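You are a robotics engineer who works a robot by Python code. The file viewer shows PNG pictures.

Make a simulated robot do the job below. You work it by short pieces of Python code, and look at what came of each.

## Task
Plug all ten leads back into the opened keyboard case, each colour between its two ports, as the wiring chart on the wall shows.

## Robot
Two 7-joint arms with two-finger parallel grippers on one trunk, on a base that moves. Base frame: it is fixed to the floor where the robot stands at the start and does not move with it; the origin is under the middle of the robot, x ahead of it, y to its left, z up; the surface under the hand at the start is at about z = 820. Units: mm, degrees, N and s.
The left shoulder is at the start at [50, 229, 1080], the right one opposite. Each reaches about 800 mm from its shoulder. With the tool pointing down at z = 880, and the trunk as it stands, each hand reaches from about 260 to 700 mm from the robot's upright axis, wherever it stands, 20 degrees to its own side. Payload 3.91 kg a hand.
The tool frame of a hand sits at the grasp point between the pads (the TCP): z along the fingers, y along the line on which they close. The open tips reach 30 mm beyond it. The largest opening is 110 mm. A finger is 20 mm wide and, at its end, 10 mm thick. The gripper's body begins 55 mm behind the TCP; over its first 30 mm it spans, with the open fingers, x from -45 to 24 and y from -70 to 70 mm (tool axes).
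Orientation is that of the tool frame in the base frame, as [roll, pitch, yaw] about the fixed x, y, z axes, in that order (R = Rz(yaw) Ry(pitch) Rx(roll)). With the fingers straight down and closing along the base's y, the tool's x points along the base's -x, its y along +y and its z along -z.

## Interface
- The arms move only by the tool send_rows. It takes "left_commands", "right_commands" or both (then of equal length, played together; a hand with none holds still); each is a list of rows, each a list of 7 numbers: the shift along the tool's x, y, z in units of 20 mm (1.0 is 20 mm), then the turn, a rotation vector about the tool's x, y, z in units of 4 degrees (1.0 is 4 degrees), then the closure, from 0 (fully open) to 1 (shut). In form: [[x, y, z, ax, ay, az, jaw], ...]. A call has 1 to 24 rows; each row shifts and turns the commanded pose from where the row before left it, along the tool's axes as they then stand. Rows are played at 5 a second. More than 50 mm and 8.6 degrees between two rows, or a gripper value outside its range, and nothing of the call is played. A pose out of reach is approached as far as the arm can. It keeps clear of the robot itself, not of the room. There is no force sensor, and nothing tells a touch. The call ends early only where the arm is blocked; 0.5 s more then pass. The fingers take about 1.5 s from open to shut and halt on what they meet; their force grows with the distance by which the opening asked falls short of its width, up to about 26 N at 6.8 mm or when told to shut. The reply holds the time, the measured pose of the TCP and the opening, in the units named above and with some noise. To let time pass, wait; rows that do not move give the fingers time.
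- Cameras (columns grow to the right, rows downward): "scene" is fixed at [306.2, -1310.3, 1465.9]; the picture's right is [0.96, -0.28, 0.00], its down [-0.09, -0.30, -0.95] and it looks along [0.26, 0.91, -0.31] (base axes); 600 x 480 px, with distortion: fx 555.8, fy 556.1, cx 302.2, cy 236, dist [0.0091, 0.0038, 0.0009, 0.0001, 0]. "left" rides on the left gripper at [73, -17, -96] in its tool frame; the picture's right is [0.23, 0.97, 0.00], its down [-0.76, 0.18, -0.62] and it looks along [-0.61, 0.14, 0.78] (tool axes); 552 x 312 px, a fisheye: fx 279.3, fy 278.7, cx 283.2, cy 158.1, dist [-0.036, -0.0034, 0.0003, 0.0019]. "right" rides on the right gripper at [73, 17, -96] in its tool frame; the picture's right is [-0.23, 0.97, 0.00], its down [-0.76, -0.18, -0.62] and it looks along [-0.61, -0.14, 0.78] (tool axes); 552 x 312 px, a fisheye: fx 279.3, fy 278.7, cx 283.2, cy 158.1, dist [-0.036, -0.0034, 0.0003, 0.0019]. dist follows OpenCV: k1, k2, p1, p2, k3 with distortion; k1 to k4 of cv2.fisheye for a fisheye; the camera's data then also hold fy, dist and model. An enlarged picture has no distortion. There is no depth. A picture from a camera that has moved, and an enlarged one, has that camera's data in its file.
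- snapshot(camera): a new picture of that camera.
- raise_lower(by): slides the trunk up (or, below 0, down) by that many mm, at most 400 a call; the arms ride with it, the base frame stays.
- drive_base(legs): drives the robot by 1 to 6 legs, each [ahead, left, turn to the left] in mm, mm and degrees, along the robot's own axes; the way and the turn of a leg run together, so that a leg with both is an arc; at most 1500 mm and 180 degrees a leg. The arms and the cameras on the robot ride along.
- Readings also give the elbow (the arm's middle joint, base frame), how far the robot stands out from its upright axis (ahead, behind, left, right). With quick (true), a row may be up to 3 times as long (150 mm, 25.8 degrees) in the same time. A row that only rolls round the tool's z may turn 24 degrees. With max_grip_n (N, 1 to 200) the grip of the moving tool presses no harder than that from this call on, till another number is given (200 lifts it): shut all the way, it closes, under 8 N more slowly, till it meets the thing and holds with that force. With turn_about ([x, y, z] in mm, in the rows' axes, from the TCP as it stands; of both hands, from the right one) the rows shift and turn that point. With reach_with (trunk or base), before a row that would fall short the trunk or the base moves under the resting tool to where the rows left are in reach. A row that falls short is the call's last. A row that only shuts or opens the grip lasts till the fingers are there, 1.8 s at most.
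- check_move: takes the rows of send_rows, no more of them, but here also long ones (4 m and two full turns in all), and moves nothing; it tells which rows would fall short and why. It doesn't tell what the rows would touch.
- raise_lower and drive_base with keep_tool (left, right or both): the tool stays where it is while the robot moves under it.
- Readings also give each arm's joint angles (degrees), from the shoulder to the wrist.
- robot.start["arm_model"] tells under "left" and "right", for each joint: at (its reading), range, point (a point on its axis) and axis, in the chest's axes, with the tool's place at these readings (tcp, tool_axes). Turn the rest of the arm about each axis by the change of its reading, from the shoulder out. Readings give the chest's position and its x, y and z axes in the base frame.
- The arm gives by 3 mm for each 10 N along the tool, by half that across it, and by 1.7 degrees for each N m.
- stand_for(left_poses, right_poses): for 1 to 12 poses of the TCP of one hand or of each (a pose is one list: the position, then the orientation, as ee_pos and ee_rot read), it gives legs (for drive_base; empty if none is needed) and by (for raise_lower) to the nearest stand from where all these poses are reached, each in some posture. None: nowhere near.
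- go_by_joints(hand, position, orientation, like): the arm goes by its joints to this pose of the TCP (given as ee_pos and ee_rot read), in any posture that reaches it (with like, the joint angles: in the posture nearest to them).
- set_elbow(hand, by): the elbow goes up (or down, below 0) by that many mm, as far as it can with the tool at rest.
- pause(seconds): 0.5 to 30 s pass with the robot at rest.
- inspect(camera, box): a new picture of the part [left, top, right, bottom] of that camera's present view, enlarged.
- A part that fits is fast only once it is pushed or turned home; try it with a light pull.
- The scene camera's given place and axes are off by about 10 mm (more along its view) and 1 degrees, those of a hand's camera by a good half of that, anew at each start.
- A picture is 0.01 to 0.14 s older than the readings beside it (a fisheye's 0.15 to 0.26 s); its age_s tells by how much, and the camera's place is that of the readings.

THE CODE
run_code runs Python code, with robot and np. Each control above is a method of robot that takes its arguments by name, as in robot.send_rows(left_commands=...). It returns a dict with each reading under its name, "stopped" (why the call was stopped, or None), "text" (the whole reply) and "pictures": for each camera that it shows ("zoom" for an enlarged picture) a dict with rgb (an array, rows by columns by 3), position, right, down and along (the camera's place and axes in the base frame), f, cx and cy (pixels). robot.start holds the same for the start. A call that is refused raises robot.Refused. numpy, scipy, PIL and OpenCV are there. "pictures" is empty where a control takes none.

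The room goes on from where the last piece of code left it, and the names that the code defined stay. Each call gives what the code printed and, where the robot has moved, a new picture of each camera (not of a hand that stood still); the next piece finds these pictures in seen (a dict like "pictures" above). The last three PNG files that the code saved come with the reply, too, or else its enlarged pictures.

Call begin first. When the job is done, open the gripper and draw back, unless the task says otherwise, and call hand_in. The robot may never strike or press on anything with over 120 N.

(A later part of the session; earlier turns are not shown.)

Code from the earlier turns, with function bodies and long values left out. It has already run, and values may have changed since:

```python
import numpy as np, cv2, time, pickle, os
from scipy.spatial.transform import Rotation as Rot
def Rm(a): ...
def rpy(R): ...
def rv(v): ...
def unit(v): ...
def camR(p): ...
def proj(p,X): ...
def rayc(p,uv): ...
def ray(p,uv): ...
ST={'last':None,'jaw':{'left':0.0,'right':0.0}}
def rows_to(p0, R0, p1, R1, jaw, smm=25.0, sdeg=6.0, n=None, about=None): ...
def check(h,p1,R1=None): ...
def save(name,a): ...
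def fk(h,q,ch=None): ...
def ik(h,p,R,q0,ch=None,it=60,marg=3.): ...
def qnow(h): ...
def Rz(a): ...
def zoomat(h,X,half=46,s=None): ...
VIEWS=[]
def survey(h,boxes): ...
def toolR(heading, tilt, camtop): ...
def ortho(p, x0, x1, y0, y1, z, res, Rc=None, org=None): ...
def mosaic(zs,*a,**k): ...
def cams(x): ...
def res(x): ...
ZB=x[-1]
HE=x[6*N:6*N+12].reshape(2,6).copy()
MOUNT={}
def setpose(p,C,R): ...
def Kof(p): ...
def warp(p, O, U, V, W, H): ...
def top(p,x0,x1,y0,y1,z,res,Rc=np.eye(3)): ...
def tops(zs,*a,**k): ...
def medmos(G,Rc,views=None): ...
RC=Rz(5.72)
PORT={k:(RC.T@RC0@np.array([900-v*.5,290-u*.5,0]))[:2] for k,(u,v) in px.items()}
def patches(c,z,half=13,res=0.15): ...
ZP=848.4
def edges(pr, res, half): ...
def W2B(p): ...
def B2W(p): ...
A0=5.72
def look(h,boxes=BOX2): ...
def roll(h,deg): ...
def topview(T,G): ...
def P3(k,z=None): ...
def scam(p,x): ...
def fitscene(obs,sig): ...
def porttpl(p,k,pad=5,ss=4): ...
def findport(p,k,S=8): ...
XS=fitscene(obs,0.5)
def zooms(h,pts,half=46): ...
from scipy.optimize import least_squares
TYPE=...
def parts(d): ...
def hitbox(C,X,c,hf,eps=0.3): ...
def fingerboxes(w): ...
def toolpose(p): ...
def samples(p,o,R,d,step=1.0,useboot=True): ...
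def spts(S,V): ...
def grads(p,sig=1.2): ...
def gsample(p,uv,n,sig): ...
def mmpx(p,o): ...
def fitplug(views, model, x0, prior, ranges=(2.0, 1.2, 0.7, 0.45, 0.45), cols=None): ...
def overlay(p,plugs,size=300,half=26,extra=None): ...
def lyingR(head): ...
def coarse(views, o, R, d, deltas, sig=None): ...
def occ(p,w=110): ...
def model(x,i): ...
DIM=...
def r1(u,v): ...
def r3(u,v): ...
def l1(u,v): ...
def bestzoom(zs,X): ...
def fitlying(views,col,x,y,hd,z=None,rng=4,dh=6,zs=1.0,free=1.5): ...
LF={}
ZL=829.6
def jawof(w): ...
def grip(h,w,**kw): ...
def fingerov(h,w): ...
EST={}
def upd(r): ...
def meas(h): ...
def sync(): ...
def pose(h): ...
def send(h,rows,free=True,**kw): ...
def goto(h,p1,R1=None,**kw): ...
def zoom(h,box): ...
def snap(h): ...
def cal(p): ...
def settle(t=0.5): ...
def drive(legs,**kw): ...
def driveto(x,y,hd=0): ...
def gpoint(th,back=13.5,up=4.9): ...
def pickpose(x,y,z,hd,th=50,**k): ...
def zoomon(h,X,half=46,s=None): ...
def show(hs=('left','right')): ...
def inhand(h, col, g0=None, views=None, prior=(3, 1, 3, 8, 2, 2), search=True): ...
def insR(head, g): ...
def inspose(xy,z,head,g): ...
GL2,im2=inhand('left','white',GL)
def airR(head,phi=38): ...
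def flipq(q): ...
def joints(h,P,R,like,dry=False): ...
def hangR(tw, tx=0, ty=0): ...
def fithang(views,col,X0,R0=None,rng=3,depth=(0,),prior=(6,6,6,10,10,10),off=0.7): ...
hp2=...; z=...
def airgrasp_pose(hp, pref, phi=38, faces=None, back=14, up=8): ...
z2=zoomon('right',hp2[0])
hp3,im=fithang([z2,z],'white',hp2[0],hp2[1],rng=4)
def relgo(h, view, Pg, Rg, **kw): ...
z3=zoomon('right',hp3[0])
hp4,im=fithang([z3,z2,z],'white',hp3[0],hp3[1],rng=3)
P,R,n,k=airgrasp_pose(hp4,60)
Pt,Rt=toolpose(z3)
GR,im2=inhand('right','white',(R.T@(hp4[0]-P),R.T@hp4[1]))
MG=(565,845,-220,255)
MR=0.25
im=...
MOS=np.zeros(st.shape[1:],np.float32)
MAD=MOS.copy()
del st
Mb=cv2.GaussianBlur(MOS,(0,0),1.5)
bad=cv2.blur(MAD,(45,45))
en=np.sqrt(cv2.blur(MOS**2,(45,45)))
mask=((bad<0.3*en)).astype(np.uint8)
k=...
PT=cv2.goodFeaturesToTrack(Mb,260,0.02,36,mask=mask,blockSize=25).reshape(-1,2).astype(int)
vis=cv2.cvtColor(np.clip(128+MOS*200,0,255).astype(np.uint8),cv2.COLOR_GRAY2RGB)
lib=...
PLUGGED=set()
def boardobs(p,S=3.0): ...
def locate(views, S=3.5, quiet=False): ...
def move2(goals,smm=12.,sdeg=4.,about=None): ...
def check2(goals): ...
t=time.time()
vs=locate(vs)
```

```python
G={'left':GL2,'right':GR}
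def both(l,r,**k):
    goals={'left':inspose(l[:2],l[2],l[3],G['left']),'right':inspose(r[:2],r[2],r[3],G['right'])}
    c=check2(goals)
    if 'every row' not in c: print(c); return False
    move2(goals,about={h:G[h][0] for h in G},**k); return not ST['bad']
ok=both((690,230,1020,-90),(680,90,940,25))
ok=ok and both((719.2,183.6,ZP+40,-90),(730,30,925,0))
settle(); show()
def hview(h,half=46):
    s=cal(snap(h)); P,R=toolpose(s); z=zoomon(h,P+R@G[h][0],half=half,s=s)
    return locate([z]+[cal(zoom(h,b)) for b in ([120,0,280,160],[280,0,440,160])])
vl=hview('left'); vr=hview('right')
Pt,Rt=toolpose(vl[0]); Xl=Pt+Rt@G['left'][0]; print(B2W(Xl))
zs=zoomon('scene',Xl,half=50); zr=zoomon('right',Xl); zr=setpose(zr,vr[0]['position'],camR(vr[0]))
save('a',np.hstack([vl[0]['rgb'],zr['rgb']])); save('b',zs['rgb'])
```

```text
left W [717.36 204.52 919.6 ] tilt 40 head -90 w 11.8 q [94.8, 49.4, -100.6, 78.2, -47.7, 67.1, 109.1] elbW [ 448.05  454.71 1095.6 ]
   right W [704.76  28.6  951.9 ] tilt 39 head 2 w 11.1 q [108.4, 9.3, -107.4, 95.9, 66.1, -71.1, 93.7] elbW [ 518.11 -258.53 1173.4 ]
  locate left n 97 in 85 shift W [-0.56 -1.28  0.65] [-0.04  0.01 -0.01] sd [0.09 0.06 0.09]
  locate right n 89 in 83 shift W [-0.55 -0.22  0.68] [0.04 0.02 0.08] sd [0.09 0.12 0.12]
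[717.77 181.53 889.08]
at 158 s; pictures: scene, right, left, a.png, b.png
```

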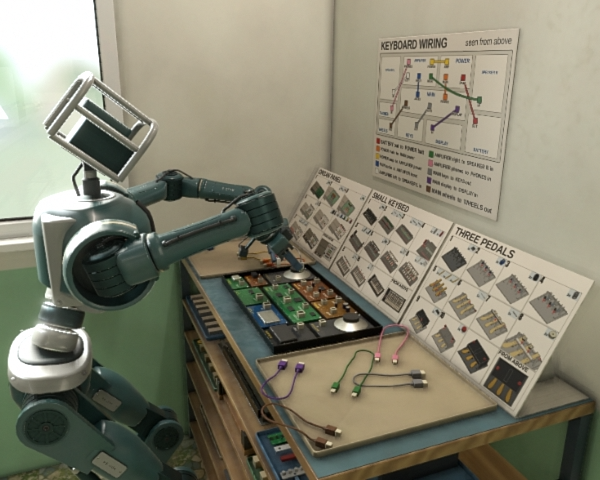

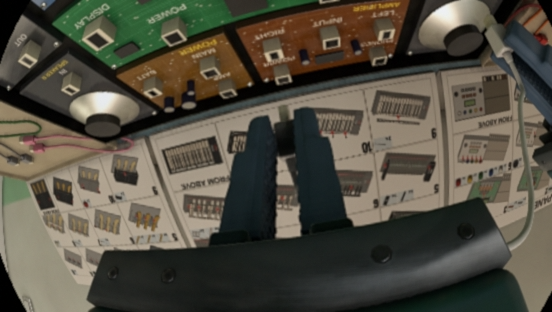

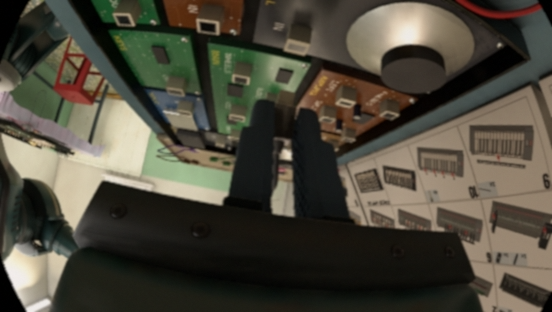

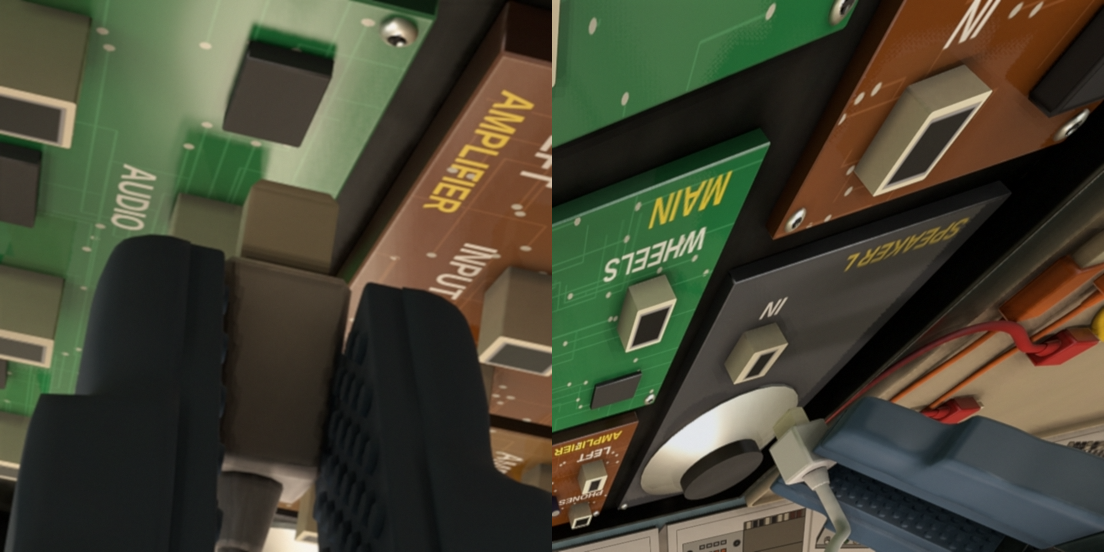

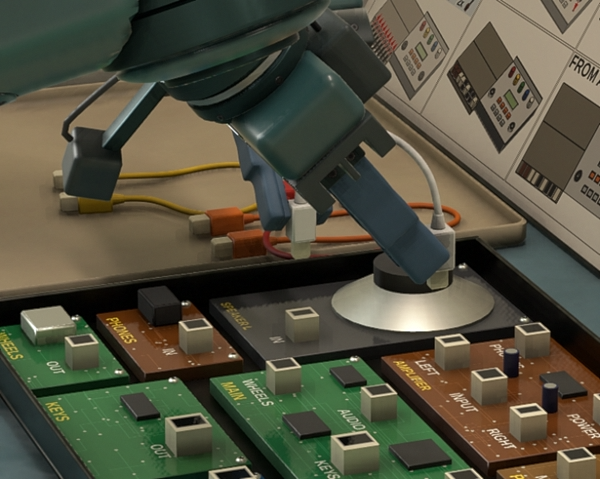

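```python
def inhand(h,col,g0,views,prior=(2,0.7,2,5,1.5,1.5),search=False,off=0.25,size=300):
    d=DIM[TYPE[col]]; o0,R0=g0; P,R=toolpose(views[0]); me=views[0]['occ'][0]
    views=[views[0]]+[dict(v,occ=v.get('occ',[])+[me]) for v in views[1:]]
    if search:
        ds=[(P+R@(o0+[a,0,b]),R@rv([0,c,0])@R0) for a in np.arange(-4,4.1,.8) for b in np.arange(-4,4.1,.8) for c in np.arange(-12,12.1,3)]
        o,RR=ds[int(np.argmax(coarse(views,P+R@o0,R@R0,d,ds)))]; o0=R.T@(o-P); R0=R.T@RR
    def model(x,i): return P+R@(o0+x[:3])+(x[3+3*i:6+3*i] if i else 0),R@rv([x[4],x[3],x[5]])@R0,d
    x,q,sd=fitplug(views,model,np.zeros(3+3*len(views)),np.r_[prior,np.full(3*len(views)-3,off)])
    o=o0+x[:3]; RR=rv([x[4],x[3],x[5]])@R0; a=RR[:,2]
    print('  in hand',h,o,'tilt %.1f side %.1f'%(np.degrees(np.arctan2(a[0],a[2])),np.degrees(np.arcsin(a[1]))),q,'sd',sd[:6])
    return (o,RR),[overlay(p,[model(x,i)],size) for i,p in enumerate(views)]
P_,R_=toolpose(vr[0]); zr['occ']=vr[0]['occ']
gl,i1=inhand('left','white',G['left'],[vl[0],zr,zs])
gl1,_=inhand('left','white',G['left'],[vl[0]])
gr,i2=inhand('right','white',G['right'],[vr[0],zs],search=True)
gr1,_=inhand('right','white',G['right'],[vr[0]])
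save('a',np.hstack(i1+i2))
```

```text
in hand left [ 2.49  0.27 37.82] tilt 39.5 side 0.0 [(42, 0.88), (83, 0.67), (70, 0.57)] sd [0.12 0.07 0.2  0.41 0.73 0.81]
  in hand left [ 2.64  0.22 37.48] tilt 39.3 side 0.3 [(42, 0.95)] sd [0.6  0.19 1.27 0.92 0.93 0.95]
  in hand right [-2.87  0.08 38.07] tilt 38.9 side 0.4 [(45, 0.84), (61, 0.87)] sd [0.16 0.07 0.25 0.47 0.64 0.69]
  in hand right [-2.24  0.16 37.45] tilt 41.6 side 0.4 [(47, 0.81)] sd [0.72 0.18 1.24 2.04 0.74 0.78]
at 158 s; pictures: a.png
```

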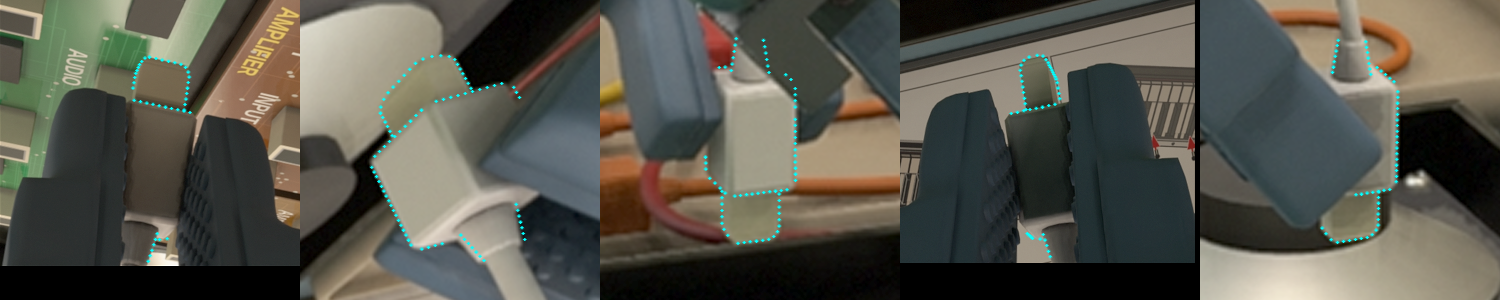

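```python
G['left']=gl; G['right']=gr
def where(h,port,v):
    Pt,Rt=toolpose(v); o=B2W(Pt+Rt@G[h][0]); Rw=RC.T@Rt@G[h][1]; tip=o+Rw[:,2]*10.2; c=np.r_[PORT[port],ZP]
    tw=(np.degrees(np.arctan2(Rw[1,0],Rw[0,0]))+45)%90-45
    print('  %s vs %s: shoulder'%(h,port),o-c,'tip',(tip-c)[:2],'lean',np.degrees(Rw[:2,2]),'twist %.1f'%tw,'| cmd-actual',B2W(v['E'][0]-Pt)); return o-c
def align(h,port,head,dz,v=None,smm=8):
    v=v or hview(h)[0]; where(h,port,v)
    P,R=inspose(PORT[port],ZP+dz,head,G[h]); relgo(h,v,P,R,smm=smm,free=False); settle()
def down(h,dz,smm=2):
    P,R=pose(h); goto(h,P-[0,0,dz],R,smm=smm,free=False); settle()
align('left','spkL',-90,14,vl[0]); align('left','spkL',-90,12.5)
v=hview('left')[0]; where('left','spkL',v); ims=[overlay(v,[(toolpose(v)[0]+toolpose(v)[1]@G['left'][0],toolpose(v)[1]@G['left'][1],DIM['nar'])],400)]
down('left',6); v=hview('left')[0]; where('left','spkL',v); ims+=[overlay(v,[(toolpose(v)[0]+toolpose(v)[1]@G['left'][0],toolpose(v)[1]@G['left'][1],DIM['nar'])],400)]
save('a',np.hstack(ims))
```

```text
left vs spkL: shoulder [-1.54 -1.86 40.9 ] tip [-1.57 -1.97] lean [-0.2 -0.6] twist -0.3 | cmd-actual [ 0.71  1.23 -0.64]
  locate left n 68 in 55 shift W [-0.48 -1.35  0.28] [0.02 0.1  0.  ] sd [0.09 0.07 0.09]
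  left vs spkL: shoulder [ 0.27  0.47 13.56] tip [0.2  0.46] lean [-0.36 -0.05] twist 0.0 | cmd-actual [ 0.26  0.73 -0.18]
  locate left n 61 in 51 shift W [-0.71 -0.81  1.02] [ 0.   -0.06  0.08] sd [0.09 0.07 0.1 ]
  left vs spkL: shoulder [ 0.02 -0.5  12.76] tip [ 0.04 -0.54] lean [ 0.11 -0.23] twist 0.0 | cmd-actual [ 0.29  1.11 -0.36]
  locate left n 54 in 45 shift W [-0.69 -0.97  1.43] [-0.04  0.04  0.04] sd [0.09 0.07 0.1 ]
  left vs spkL: shoulder [-0.31 -0.16  8.06] tip [-0.25 -0.24] lean [ 0.32 -0.42] twist 0.1 | cmd-actual [ 0.76  0.67 -1.57]
at 162 s; pictures: scene, left, a.png
```

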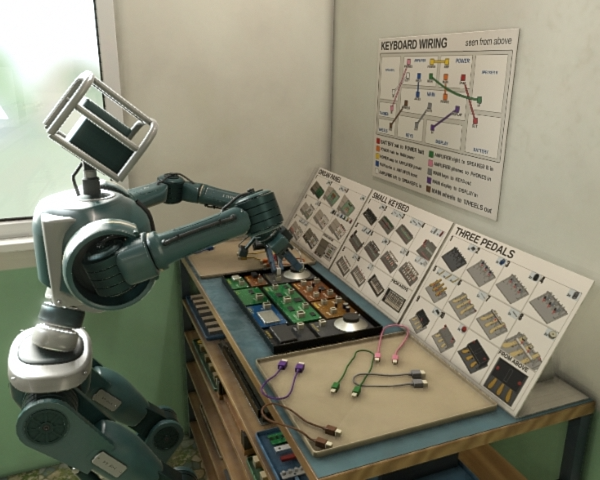

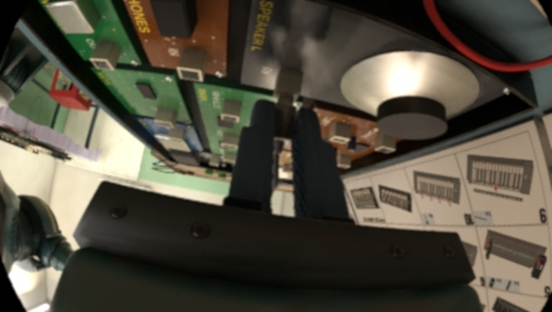

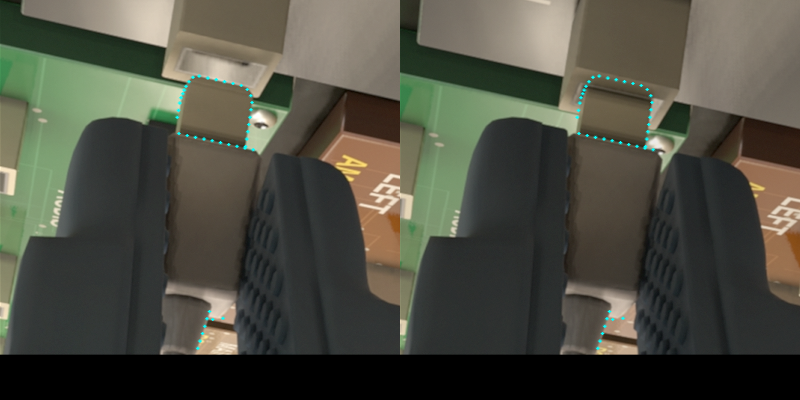

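```python
def ov(h,v,col,size=300):
    P,R=toolpose(v); return overlay(v,[(P+R@G[h][0],R@G[h][1],DIM[TYPE[col]])],size)
ims=[]
for i in range(4):
    down('left',3); v=hview('left')[0]; e=where('left','spkL',v); ims.append(ov('left',v,'white'))
    if B2W(v['E'][0]-toolpose(v)[0])[2]<-7: break
save('a',np.hstack(ims)); save('b',zoomon('scene',P3('spkL'),half=50)['rgb'])
```

```text
locate left n 53 in 45 shift W [-0.95 -0.87  1.68] [ 0.01 -0.03 -0.06] sd [0.08 0.07 0.09]
  left vs spkL: shoulder [-0.22 -0.16  6.24] tip [-0.15 -0.28] lean [ 0.37 -0.7 ] twist 0.0 | cmd-actual [ 0.68  0.52 -2.65]
  locate left n 4 in 3 shift W [-2.68  1.28  0.43] [ 0.02  0.01 -0.07] sd [0.56 1.14 0.57]
  left vs spkL: shoulder [-1.34  2.06  3.23] tip [-1.3   1.92] lean [ 0.23 -0.79] twist -0.1 | cmd-actual [ 1.68 -1.75 -2.6 ]
  locate left n 6 in 4 shift W [-0.52  5.27  2.29] [0.02 0.01 0.01] sd [0.24 0.52 0.47]
  left vs spkL: shoulder [-0.51  6.48  3.59] tip [-0.46  6.33] lean [ 0.31 -0.85] twist -0.0 | cmd-actual [ 0.91 -6.19 -5.94]
  locate left n 3 in 3 shift W [-1.77  0.38  0.82] [ 0.01  0.03 -0.01] sd [0.44 1.01 0.51]
  left vs spkL: shoulder [-1.7   0.99 -1.99] tip [-1.65  0.85] lean [ 0.28 -0.83] twist 0.0 | cmd-actual [ 2.11 -0.7  -3.36]
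at 167 s; pictures: scene, left, a.png, b.png
```

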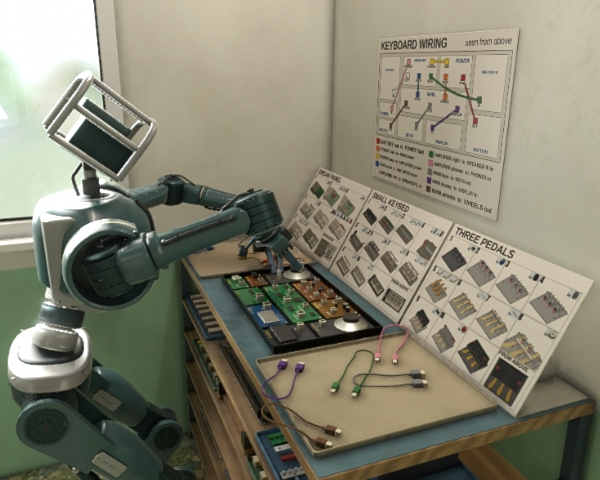

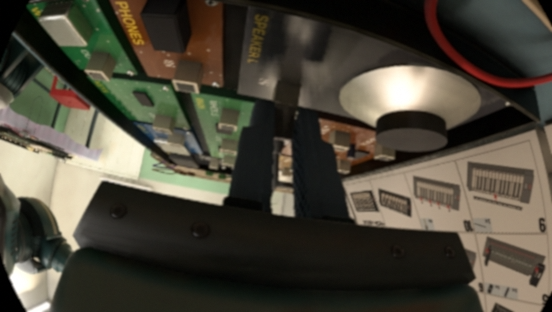

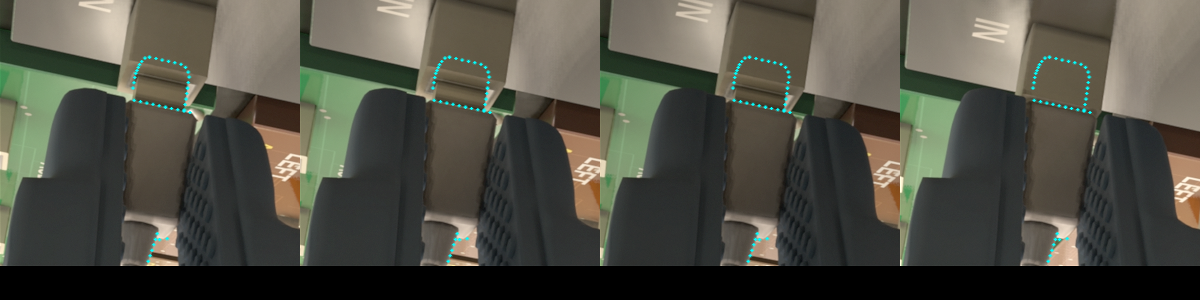

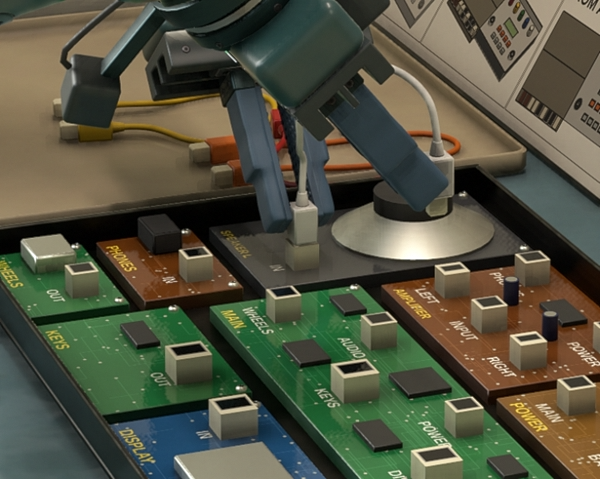

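```python
OFF={'left':(np.zeros(3),np.zeros(3)),'right':(np.zeros(3),np.zeros(3))}
def cal(p):
    h=p['hand']
    if h=='scene': return scam(p,XS)
    he=HE[0 if h=='left' else 1]; R=camR(p); C1=p['position']+R@he[:3]; R1=R@rv(he[3:])
    C2=p['P']+p['R']@MOUNT[h][0]; C=0.65*C1+0.35*C2; off,at=OFF[h]
    q=setpose(p,C+off*np.exp(-np.linalg.norm(p['P']-at)/60),R1); q['raw']=C; P,Rt=toolpose(q); q['occ']=[(P,Rt,ST['last'][h+'_grip_width'])]
    return q
_loc=locate
def locate(views,S=3.5,quiet=True):
    out=_loc(views,S,quiet); p=out[0]
    if p is not views[0]:
        off=p['position']-p['raw']
        if np.linalg.norm(off)<4.5: OFF[p['hand']]=(off,p['P'])
        else: print('  locate: odd offset',off)
    return out
OFF['left']=(W2B([-0.8,-0.7,0.8]),meas('left')[0])
ims=[]
for dz in (0,-5.3,-2.2,2.2):
    if dz: down('left',dz)
    v=locate(hview('left'),quiet=False)[0]; where('left','spkL',v); ims.append(ov('left',v,'white'))
    z=zoomon('scene',P3('spkL'),half=50); ims.append(overlay(z,[(P3('spkL'),hangR(0),DIM['nar'])],300))
save('a',np.vstack([np.hstack(ims[0::2]),np.hstack(ims[1::2])]))
```

```text
locate left n 48 in 38 shift W [ 0.04  0.03 -0.04] [-0.01  0.01 -0.01] sd [0.09 0.1  0.1 ]
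  left vs spkL: shoulder [ 0.01 -0.07  0.24] tip [ 0.06 -0.22] lean [ 0.25 -0.87] twist -0.1 | cmd-actual [ 0.35  0.33 -5.58]
  locate left n 47 in 37 shift W [ 0.01  0.   -0.03] [-0.01 -0.   -0.  ] sd [0.09 0.1  0.1 ]
  left vs spkL: shoulder [ 0.02 -0.08  0.21] tip [ 0.05 -0.16] lean [ 0.17 -0.43] twist 0.0 | cmd-actual [ 0.33  0.59 -0.42]
  locate left n 49 in 38 shift W [-0.01  0.   -0.02] [-0.01  0.    0.  ] sd [0.09 0.09 0.1 ]
  left vs spkL: shoulder [ 0.03 -0.11  0.21] tip [ 0.04 -0.14] lean [ 0.08 -0.2 ] twist 0.0 | cmd-actual [0.28 0.74 1.69]
  locate left n 47 in 35 shift W [ 0.05  0.01 -0.01] [-0.    0.01 -0.01] sd [0.09 0.09 0.1 ]
  left vs spkL: shoulder [-0.01 -0.09  0.21] tip [ 0.05 -0.15] lean [ 0.3  -0.38] twist 0.1 | cmd-actual [ 0.46  0.62 -0.44]
at 170 s; pictures: scene, a.png
```

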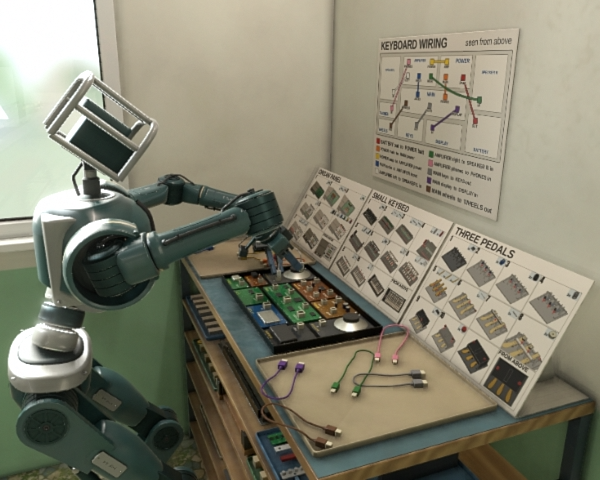

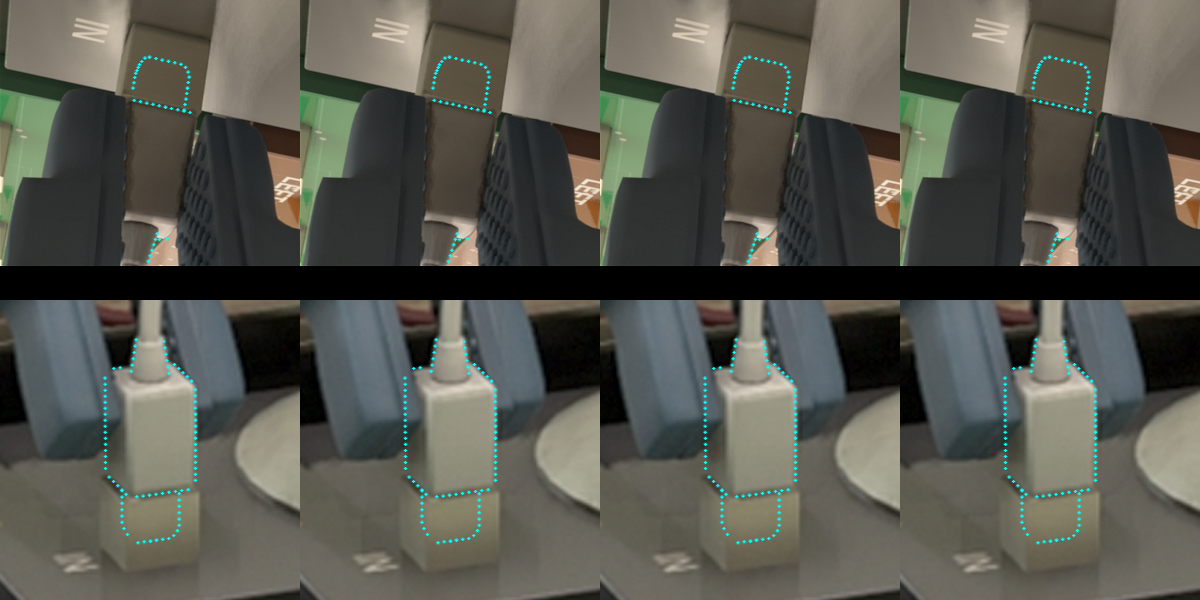

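```python
def release(h,port,w=25,back=45,up=25):
    grip(h,w); settle(); P,R=pose(h); hd=R[:,2].copy(); hd[2]=0; hd=unit(hd)
    goto(h,P-hd*18+[0,0,6],R,smm=6); goto(h,P-hd*back+[0,0,up],R,smm=10); PLUGGED.add(port); G.pop(h,None)
def watch(h,xy,head,dist=90,z=None,phi=38):
    # free hand looks at a place from the side
    R=airR(head,phi); d=Rz(head)@[1,0,0.]; P=W2B(np.r_[xy,ZP+45 if z is None else z]-dist*d)-R@gpoint(52); c=check(h,P,R)
    if 'every row' not in c: print(c); return
    goto(h,P,R,smm=15)
def sideview(h,X):
    s=cal(snap(h)); z=zoomon(h,X,s=s)
    return locate([z]+[cal(zoom(h,b)) for b in ([120,0,280,160],[280,0,440,160])],quiet=False)[0]
def hover(h,port,head,col,dz=32,obs=None,scene=True,search=False):
    P,R=inspose(PORT[port],ZP+dz,head,G[h]); c=check(h,P,R)
    if 'every row' not in c: print(c); return
    goto(h,P,R,smm=10,sdeg=4,about=G[h][0]); settle()
    return refit(h,port,col,obs,scene,search)
def refit(h,port,col,obs=None,scene=True,search=False):
    v=locate(hview(h),quiet=False)[0]; Pt,Rt=toolpose(v); X=Pt+Rt@G[h][0]; vs=[v]
    if obs: vs.append(sideview(obs,X))
    if scene: vs.append(zoomon('scene',X,half=50))
    G[h],ims=inhand(h,col,G[h],vs,search=search); where(h,port,v); return v,ims
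release('left','spkL')
watch('left',PORT['amp_left'],-90,dist=130,z=ZP+70); grip('left',60)
v,ims=hover('right','amp_left',0,'white',obs='left'); save('a',np.hstack(ims)); show()
save('b',zoomon('scene',P3('amp_left')+[0,0,30],half=60)['rgb'])
```

```text
locate right n 49 in 47 shift W [-0.03 -0.03 -0.01] [ 0.01 -0.01  0.01] sd [0.08 0.09 0.12]
  locate left n 107 in 99 shift W [-1.35 -0.84  0.64] [-0.04  0.02  0.04] sd [0.12 0.07 0.13]
  in hand right [-2.9  -0.08 38.16] tilt 39.2 side -0.2 [(46, 0.8), (79, 0.82), (58, 0.83)] sd [0.12 0.07 0.17 0.24 0.55 0.59]
  right vs amp_left: shoulder [-1.41  0.25 32.87] tip [-1.44  0.15] lean [-0.18 -0.58] twist -1.0 | cmd-actual [ 1.14  0.1  -0.75]
   left W [775.95 271.82 947.1 ] tilt 38 head -90 w 59.7 q [95.6, 40.9, -99.5, 50.2, -45.3, 83.0, 96.4] elbW [ 475.53  422.01 1106.4 ]
   right W [749.37 123.83 908.1 ] tilt 39 head -2 w 11.1 q [99.2, -12.2, -109.0, 64.1, 67.3, -68.7, 86.3] elbW [ 520.77 -141.71 1123.7 ]
at 180 s; pictures: scene, right, left, a.png, b.png
```

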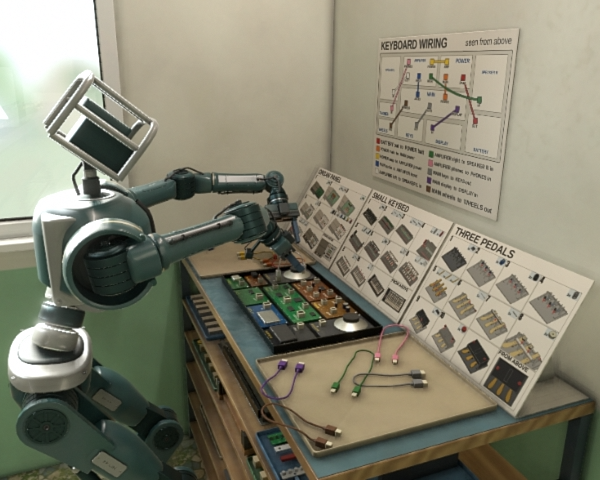

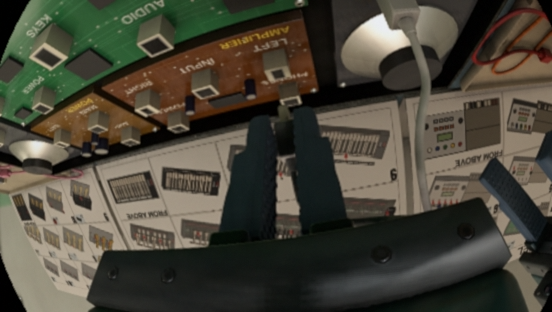

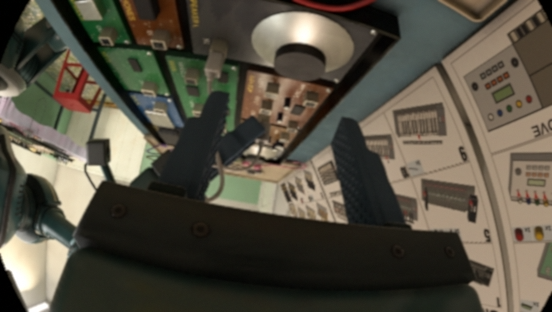

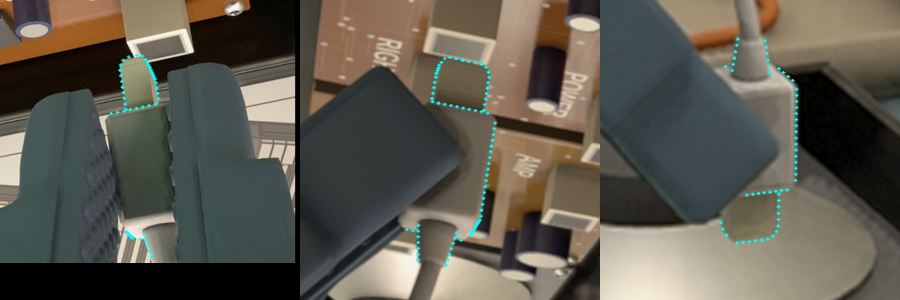

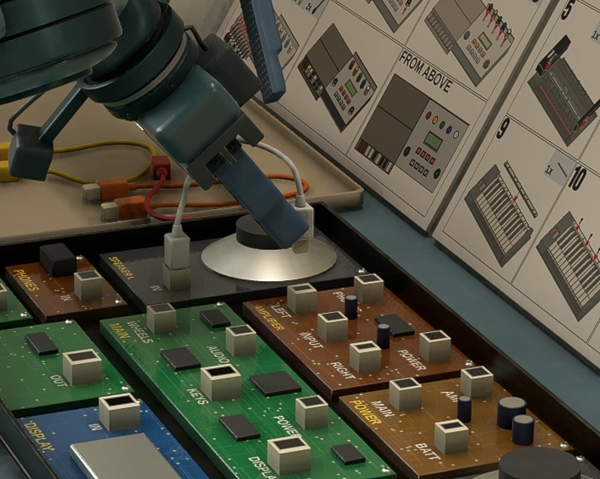

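```python
def lag(v): return B2W(v['E'][0]-toolpose(v)[0])
def insert(h,port,head,col,v=None):
    align(h,port,head,14,v); ims=[]
    for it in range(3):
        v=hview(h)[0]; e=where(h,port,v)
        if np.hypot(*e[:2])<0.45 or it==2: break
        P,R=inspose(PORT[port],ZP+13,head,G[h]); Pt,Rt=toolpose(v); P0,R0=v['E']; d=P-Pt; d[:2]*=0.75
        goto(h,P0+d,R@Rt.T@R0,smm=3,free=False); settle()
    l0=lag(v)[2]; ims.append(ov(h,v,col))
    down(h,e[2]-6); v=hview(h)[0]; e=where(h,port,v); ims.append(ov(h,v,col))
    if e[2]>9.2: print('  NOT ENTERED'); down(h,-7); return False,ims
    return push(h,port,col,l0,ims,first=7)
def push(h,port,col,l0,ims,first=2,maxlag=9):
    st=first
    for it in range(8):
        down(h,st); st=2; v=hview(h)[0]; e=where(h,port,v)
        if e[2]<0.8 or lag(v)[2]-l0<-maxlag: break
    ims.append(ov(h,v,col)); lg=lag(v)[2]-l0
    if e[2]>=0.8: print('  NOT HOME'); down(h,lg); return False,ims
    down(h,lg-2.2); v=hview(h)[0]; print('  pull test:'); e2=where(h,port,v); ims.append(ov(h,v,col)); down(h,2.2)
    return bool(e2[2]<0.8 and e2[2]-e[2]<0.6),ims
ok,ims=insert('right','amp_left',0,'white',v); print(ok); save('a',np.hstack(ims))
def seat(port,col,views=None):
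    views=views or [zoomon('scene',P3(port),half=50)]
    return [overlay(z,[(P3(port),hangR(0),DIM[TYPE[col]])],300) for z in views]
save('b',np.hstack(seat('amp_left','white',[zoomon('scene',P3('amp_left'),half=50),sideview('left',P3('amp_left'))])))
```

```text
right vs amp_left: shoulder [-1.41  0.25 32.87] tip [-1.44  0.15] lean [-0.18 -0.58] twist -1.0 | cmd-actual [ 1.14  0.1  -0.75]
  right vs amp_left: shoulder [-0.01 -0.18 13.43] tip [-0.02 -0.2 ] lean [-0.04 -0.12] twist -0.5 | cmd-actual [ 1.12 -0.03 -0.2 ]
  right vs amp_left: shoulder [0.07 0.06 8.23] tip [0.1  0.04] lean [ 0.13 -0.09] twist -0.5 | cmd-actual [ 1.12 -0.25 -2.35]
  right vs amp_left: shoulder [-0.34  0.03  4.94] tip [-0.22  0.04] lean [0.71 0.06] twist -0.4 | cmd-actual [ 1.81 -0.09 -5.8 ]
  right vs amp_left: shoulder [-0.26  0.02  4.09] tip [-0.12  0.04] lean [0.77 0.09] twist -0.4 | cmd-actual [ 1.76 -0.07 -6.92]
  right vs amp_left: shoulder [-0.23  0.01  0.8 ] tip [-0.12  0.04] lean [0.64 0.17] twist -0.3 | cmd-actual [ 1.67  0.02 -5.69]
  right vs amp_left: shoulder [-0.23  0.01 -0.08] tip [-0.11  0.04] lean [0.7  0.18] twist -0.3 | cmd-actual [ 1.7   0.02 -6.78]
  pull test:
  right vs amp_left: shoulder [-0.14 -0.   -0.09] tip [-0.19  0.02] lean [-0.29  0.13] twist -0.3 | cmd-actual [1.13 0.05 1.55]
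True
  locate left n 83 in 75 shift W [-0.27 -0.49  0.25] [-0.03  0.01  0.05] sd [0.13 0.08 0.13]
at 190 s; pictures: scene, right, a.png, b.png
```

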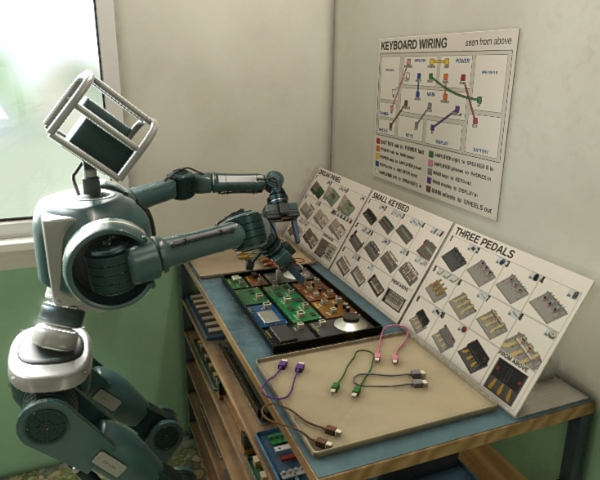

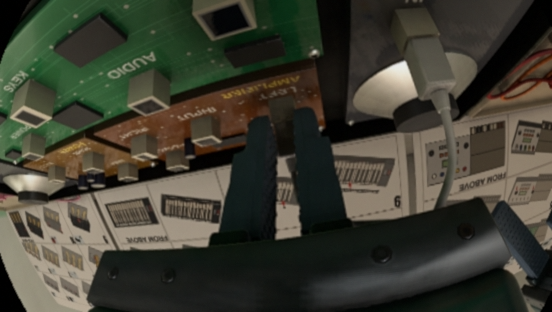

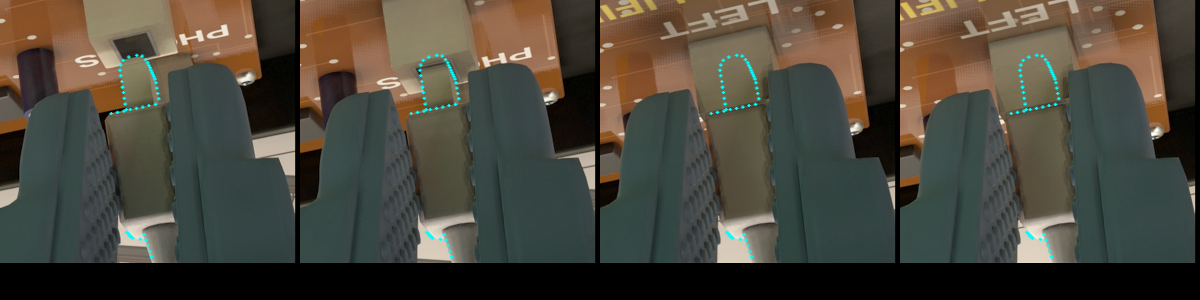

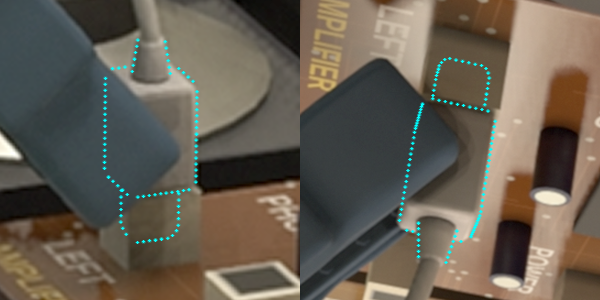

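```python
release('right','amp_left')
P,R=pose('right'); goto('right',P+W2B([-50,-40,50]),R,smm=12); goto('right',P+W2B([-90,-200,110]),R,smm=20); settle(); show()
save('a',zoomon('scene',P3('amp_left')+[0,0,50],half=60)['rgb'])
```

```text
left W [776.61 273.36 947.  ] tilt 38 head -90 w 59.7 q [96.0, 40.9, -99.4, 50.2, -45.3, 83.3, 96.6] elbW [ 478.64  416.97 1100.2 ]
   right W [ 617.05  -77.49 1013.2 ] tilt 39 head -1 w 25.1 q [119.7, 30.9, -103.4, 124.2, 72.9, -79.9, 95.8] elbW [ 464.81 -370.27 1212.1 ]
at 198 s; pictures: scene, right, a.png
```

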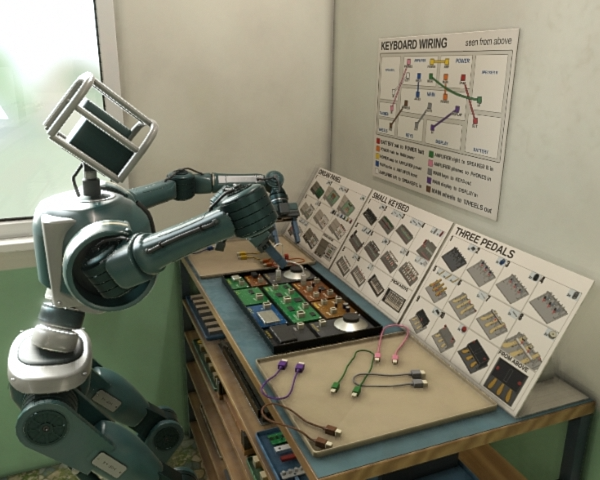

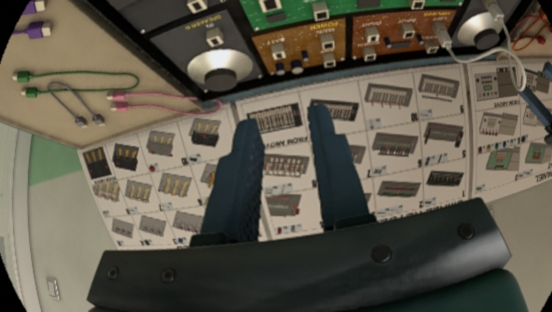

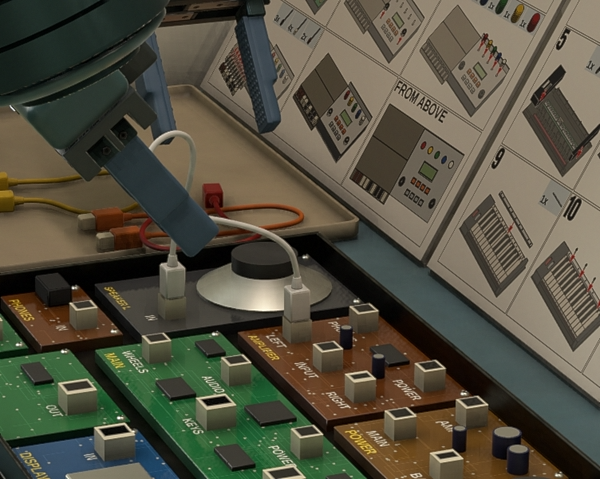

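```python
P,R=pose('left'); goto('left',P+W2B([0,40,30]),R,smm=12); goto('left',W2B([640,340,1100]),airR(-60))
joints('left',W2B([640,300,1100]),airR(-50),flipq(qnow('left'))); show(['left'])
driveto(183,0,0)
def vpose(x,y,hd,sgn,z=None):
    R=Rz(A0+hd+(0 if sgn>0 else 180))@Rm([180,0,0]); c=W2B([x,y,0])-10.5*(RC@Rz(hd)@[1,0,0.]); c[2]=(ZL if z is None else z)-4.6+30
    return c,R
def vabove(h,col,x,y,hd,sgn=None,dz=45):
    best=None
    for s in ((1,-1) if sgn is None else (sgn,)):
        P,R=vpose(x,y,hd,s); a=np.degrees(np.linalg.norm(Rot.from_matrix(pose(h)[1].T@R).as_rotvec()))
        c=check(h,P+[0,0,dz+80],R); print('  sgn',s,'turn %.0f'%a,c[:150])
        if 'every row' in c and (best is None or a<best[0]): best=(a,s)
    if best is None: return None
    s=best[1]; P,R=vpose(x,y,hd,s); grip(h,30); goto(h,P+[0,0,dz+80],R); goto(h,P+[0,0,dz],R,smm=15); settle()
    z=zoomon(h,W2B([x,y,ZL])); xx,q,ims=fitlying([z],col,x,y,hd,zs=1); print('  lying',xx,q); show([h])
    return s,xx,z
x=LF['pink',0]; VP=vabove('right','pink',x[0],x[1],x[3])
if VP: save('a',overlay(VP[2],[(W2B(VP[1][:3]),lyingR(VP[1][3]),DIM['sq'])],400,half=35))
```

```text
joints [ 126.46   73.7  -101.06  103.75  117.07  -74.33  -16.85] err 0.1 path box [ 549.72  235.78 1076.48] [ 785.58  462.3  1335.39]
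   left W [ 640.41  300.17 1100.3 ] tilt 38 head -50 w 59.7 q [120.3, 73.7, -94.0, 103.7, 115.5, -75.8, -16.0] elbW [ 322.93  524.93 1131.6 ]
  base W [184.3    0.84] hd -0.7 stopped None
  sgn 1 turn 68 every row is in reach
  sgn -1 turn 127 every row is in reach
  lying [ 802.53 -363.29  829.73 -124.09    0.26   -0.11] [(123, 1.0)]
   right W [ 808.87 -355.79  900.  ] tilt 0 head 38 w 29.9 q [97.4, 29.6, -108.4, 38.2, 105.7, -85.7, -49.7] elbW [ 507.16 -372.9  1104.4 ]
at 213 s; pictures: scene, right, left, a.png
```

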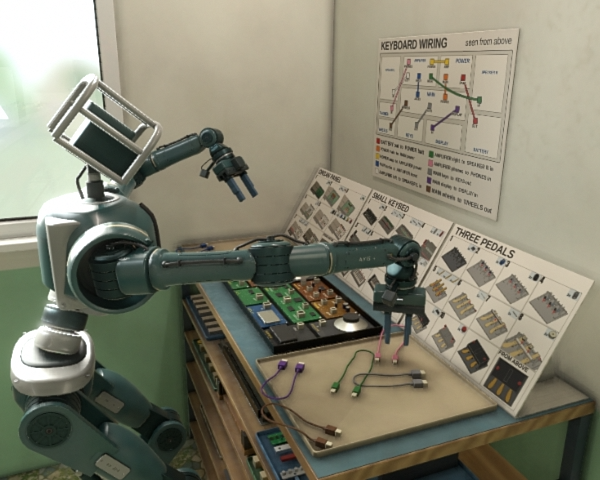

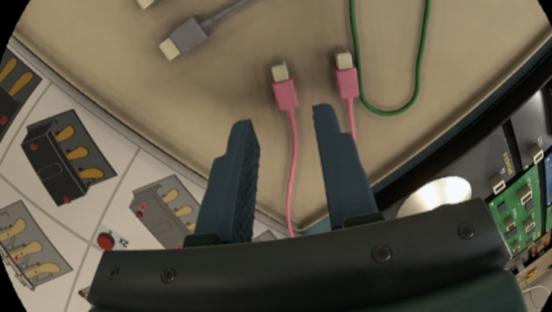

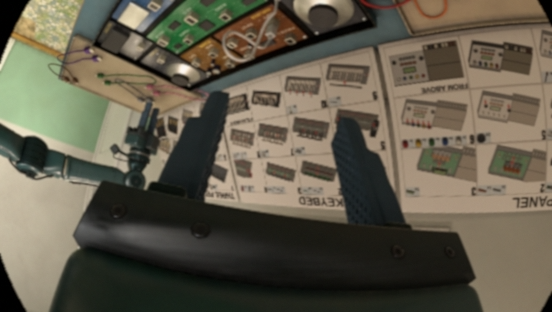

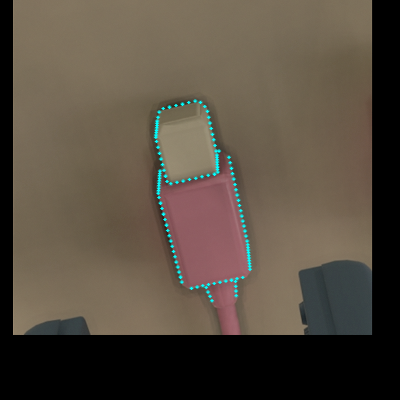

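```python
def trunk(by):
    r=upd(robot.raise_lower(by=float(by))); sync(); print('  chest z',r['chest position'][2],r['stopped']); return r
def vgrab(h,col,VP):
    s,xx,z=VP; P,R=vpose(xx[0],xx[1],xx[3],s); relgo(h,z,P+[0,0,10],R,smm=12); settle()
    z=zoomon(h,W2B([xx[0],xx[1],ZL])); xx,q,ims=fitlying([z],col,xx[0],xx[1],xx[3],zs=0.7,rng=2.4,dh=3); print('  lying',xx,q)
    P,R=vpose(xx[0],xx[1],xx[3],s); relgo(h,z,P,R,smm=5); w=grip(h,0); settle(); print('  width',ST['last'][h+'_grip_width'])
    G[h]=(R.T@(W2B([xx[0],xx[1],ZL])-P),R.T@lyingR(xx[3]))
def hold(h,X,head,phi=38,**k):
    R=airR(head,phi); P=W2B(X)-R@np.array([0,0,26.]); c=check(h,P,R)
    if 'every row' not in c: print(c); return False
    goto(h,P,R,about=[0,0,26],**k); return not ST['bad']
vgrab('right','pink',VP)
P,R=pose('right'); goto('right',P+W2B([-10,0,70]),R,smm=10); trunk(190)
hold('right',[780,-340,1240],50,45,smm=10); settle(); show()
save('a',zoomon('scene',W2B([780,-340,1030]),half=150)['rgb'])
```

```text
lying [ 802.49 -363.23  829.45 -124.     -0.83   -0.33] [(121, 0.98)]
  width 12.1
  chest z 1263.8 None
   left W [ 648.54  293.12 1290.1 ] tilt 38 head -50 w 59.7 q [119.9, 73.3, -92.6, 103.2, 115.5, -76.7, -15.6] elbW [ 334.62  518.23 1318.7 ]
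   right W [ 768.1  -354.42 1260.2 ] tilt 45 head 50 w 12.1 q [106.0, 60.3, -90.0, 71.1, 121.6, -70.3, -40.7] elbW [ 395.13 -492.03 1309.3 ]
at 225 s; pictures: scene, right, left, a.png
```

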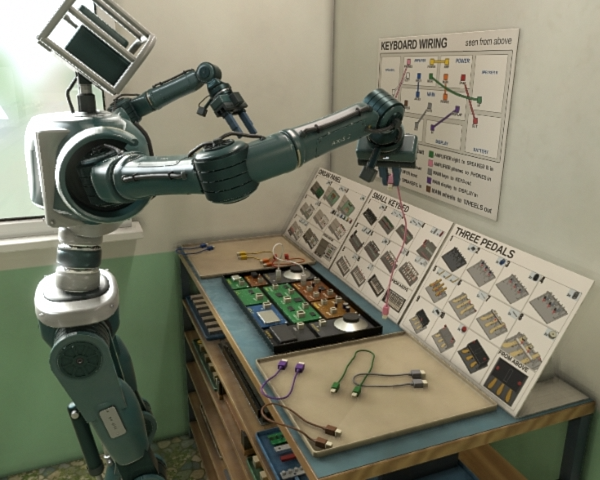

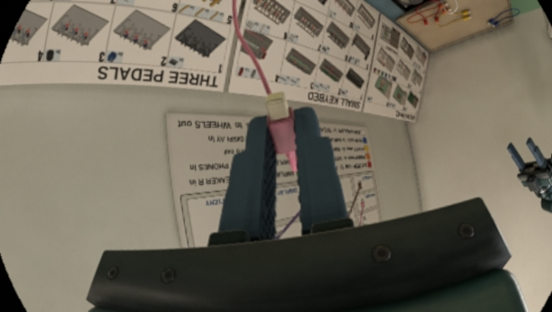

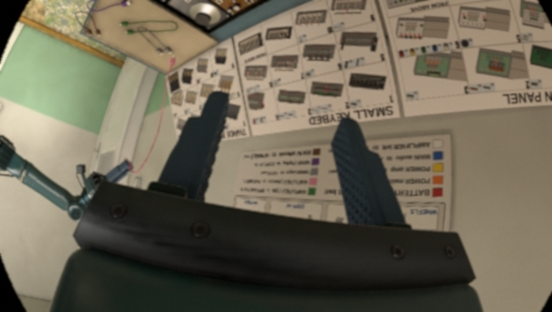

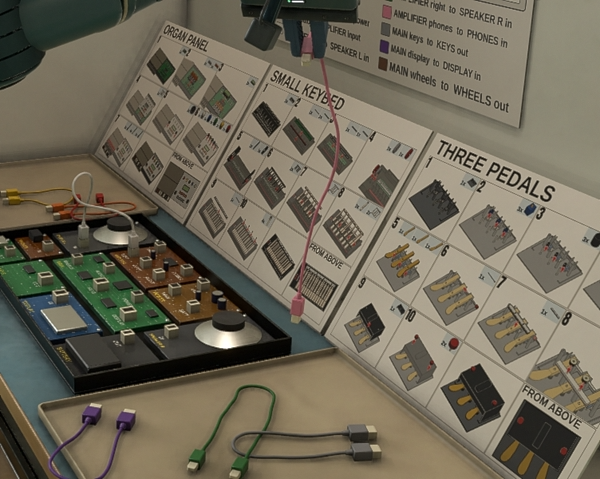

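```python
HSVR=dict(pink=((335,365),(.25,.7)),red=((348,372),(.55,1)),orange=((12,30),(.62,1)),yellow=((36,56),(.62,1)),green=((95,140),(.35,1)),blue=((212,240),(.5,1)),purple=((262,305),(.3,1)),brown=((8,30),(.35,.8)))
def blob(p,col,X):
    hsv=cv2.cvtColor(cv2.GaussianBlur(p['rgb'],(0,0),1).astype(np.float32)/255,cv2.COLOR_RGB2HSV); (h0,h1),(s0,s1)=HSVR[col]
    m=(((hsv[...,0]-h0)%360<h1-h0)&(hsv[...,1]>s0)&(hsv[...,1]<=s1)&(hsv[...,2]>0.06)).astype(np.uint8); s=mmpx(p,X); k=int(7*s)|1
    m=cv2.morphologyEx(m,cv2.MORPH_OPEN,cv2.getStructuringElement(cv2.MORPH_ELLIPSE,(k,k)))
    n,lab,st,cen=cv2.connectedComponentsWithStats(m); uv=proj(p,X)[0]; best=None
    for i in range(1,n):
        a=st[i,4]/s**2
        if 110<a<800:
            c=np.linalg.norm(cen[i]-uv)/s+40*abs(np.log(a/320))
            if best is None or c<best[0]: best=(c,cen[i],a)
    return best
def findhang(h,col,X,uv=None):
    # X: rough place (base) of the hanging plug; returns the fitted pose
    z=zoomon(h,X,half=95); b=blob(z,col,X) if uv is None else (0,np.array(uv,float),320)
    if b is None: save('a',z['rgb']); print('  no blob'); return None
    L=np.linalg.norm(X-z['position'])*np.clip(np.sqrt(320/b[2]),.8,1.25); Xc=z['position']+ray(z,b[1])[0]*L; print('  blob',b[1],'area %.0f'%b[2],B2W(Xc))
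    z=zoomon(h,Xc); hp,ims=fithang([z],col,Xc-[0,0,10],depth=(-30,-15,0,15,30),prior=(20,20,20,10,10,10))
    return hp,z,ims
def lookat(h,X,head,dist=120,phi=40,**k):
    R=airR(head,phi); P=W2B(np.array(X,float)-dist*(Rz(head)@[1,0,0.])+[0,0,15])-R@gpoint(90-phi); c=check(h,P,R)
    if 'every row' not in c: print(c); return False
    goto(h,P,R,**k); return not ST['bad']
hold('right',[740,-300,1330],60,55,smm=10); hold('right',[650,-30,1330],75,55,smm=10)
grip('left',42); X=[660,-10,985]; lookat('left',X,-55); settle(1); show()
FH=findhang('left','pink',W2B(X))
if FH: save('a',np.hstack(FH[2]))
```

```text
left W [ 576.04  106.12 1030.2 ] tilt 40 head -55 w 41.7 q [89.6, 58.9, -109.4, 132.1, 55.8, -39.6, 32.1] elbW [ 418.06  482.43 1258.  ]
   right W [ 642.25  -50.66 1342.8 ] tilt 55 head 75 w 12.1 q [114.8, 45.2, -86.9, 101.8, 127.5, -53.3, -18.3] elbW [ 439.55 -437.89 1362.6 ]
  blob [311.5  381.89] area 299 [ 682.53  -12.06 1016.34]
  hang [ 667.09    5.34 1009.45] axis [-0.02  0.01 -1.  ] twist 58.5 [(110, 0.96)] sd [0.76 0.67 0.18 0.59 0.87 0.86]
at 240 s; pictures: scene, right, left, a.png
```

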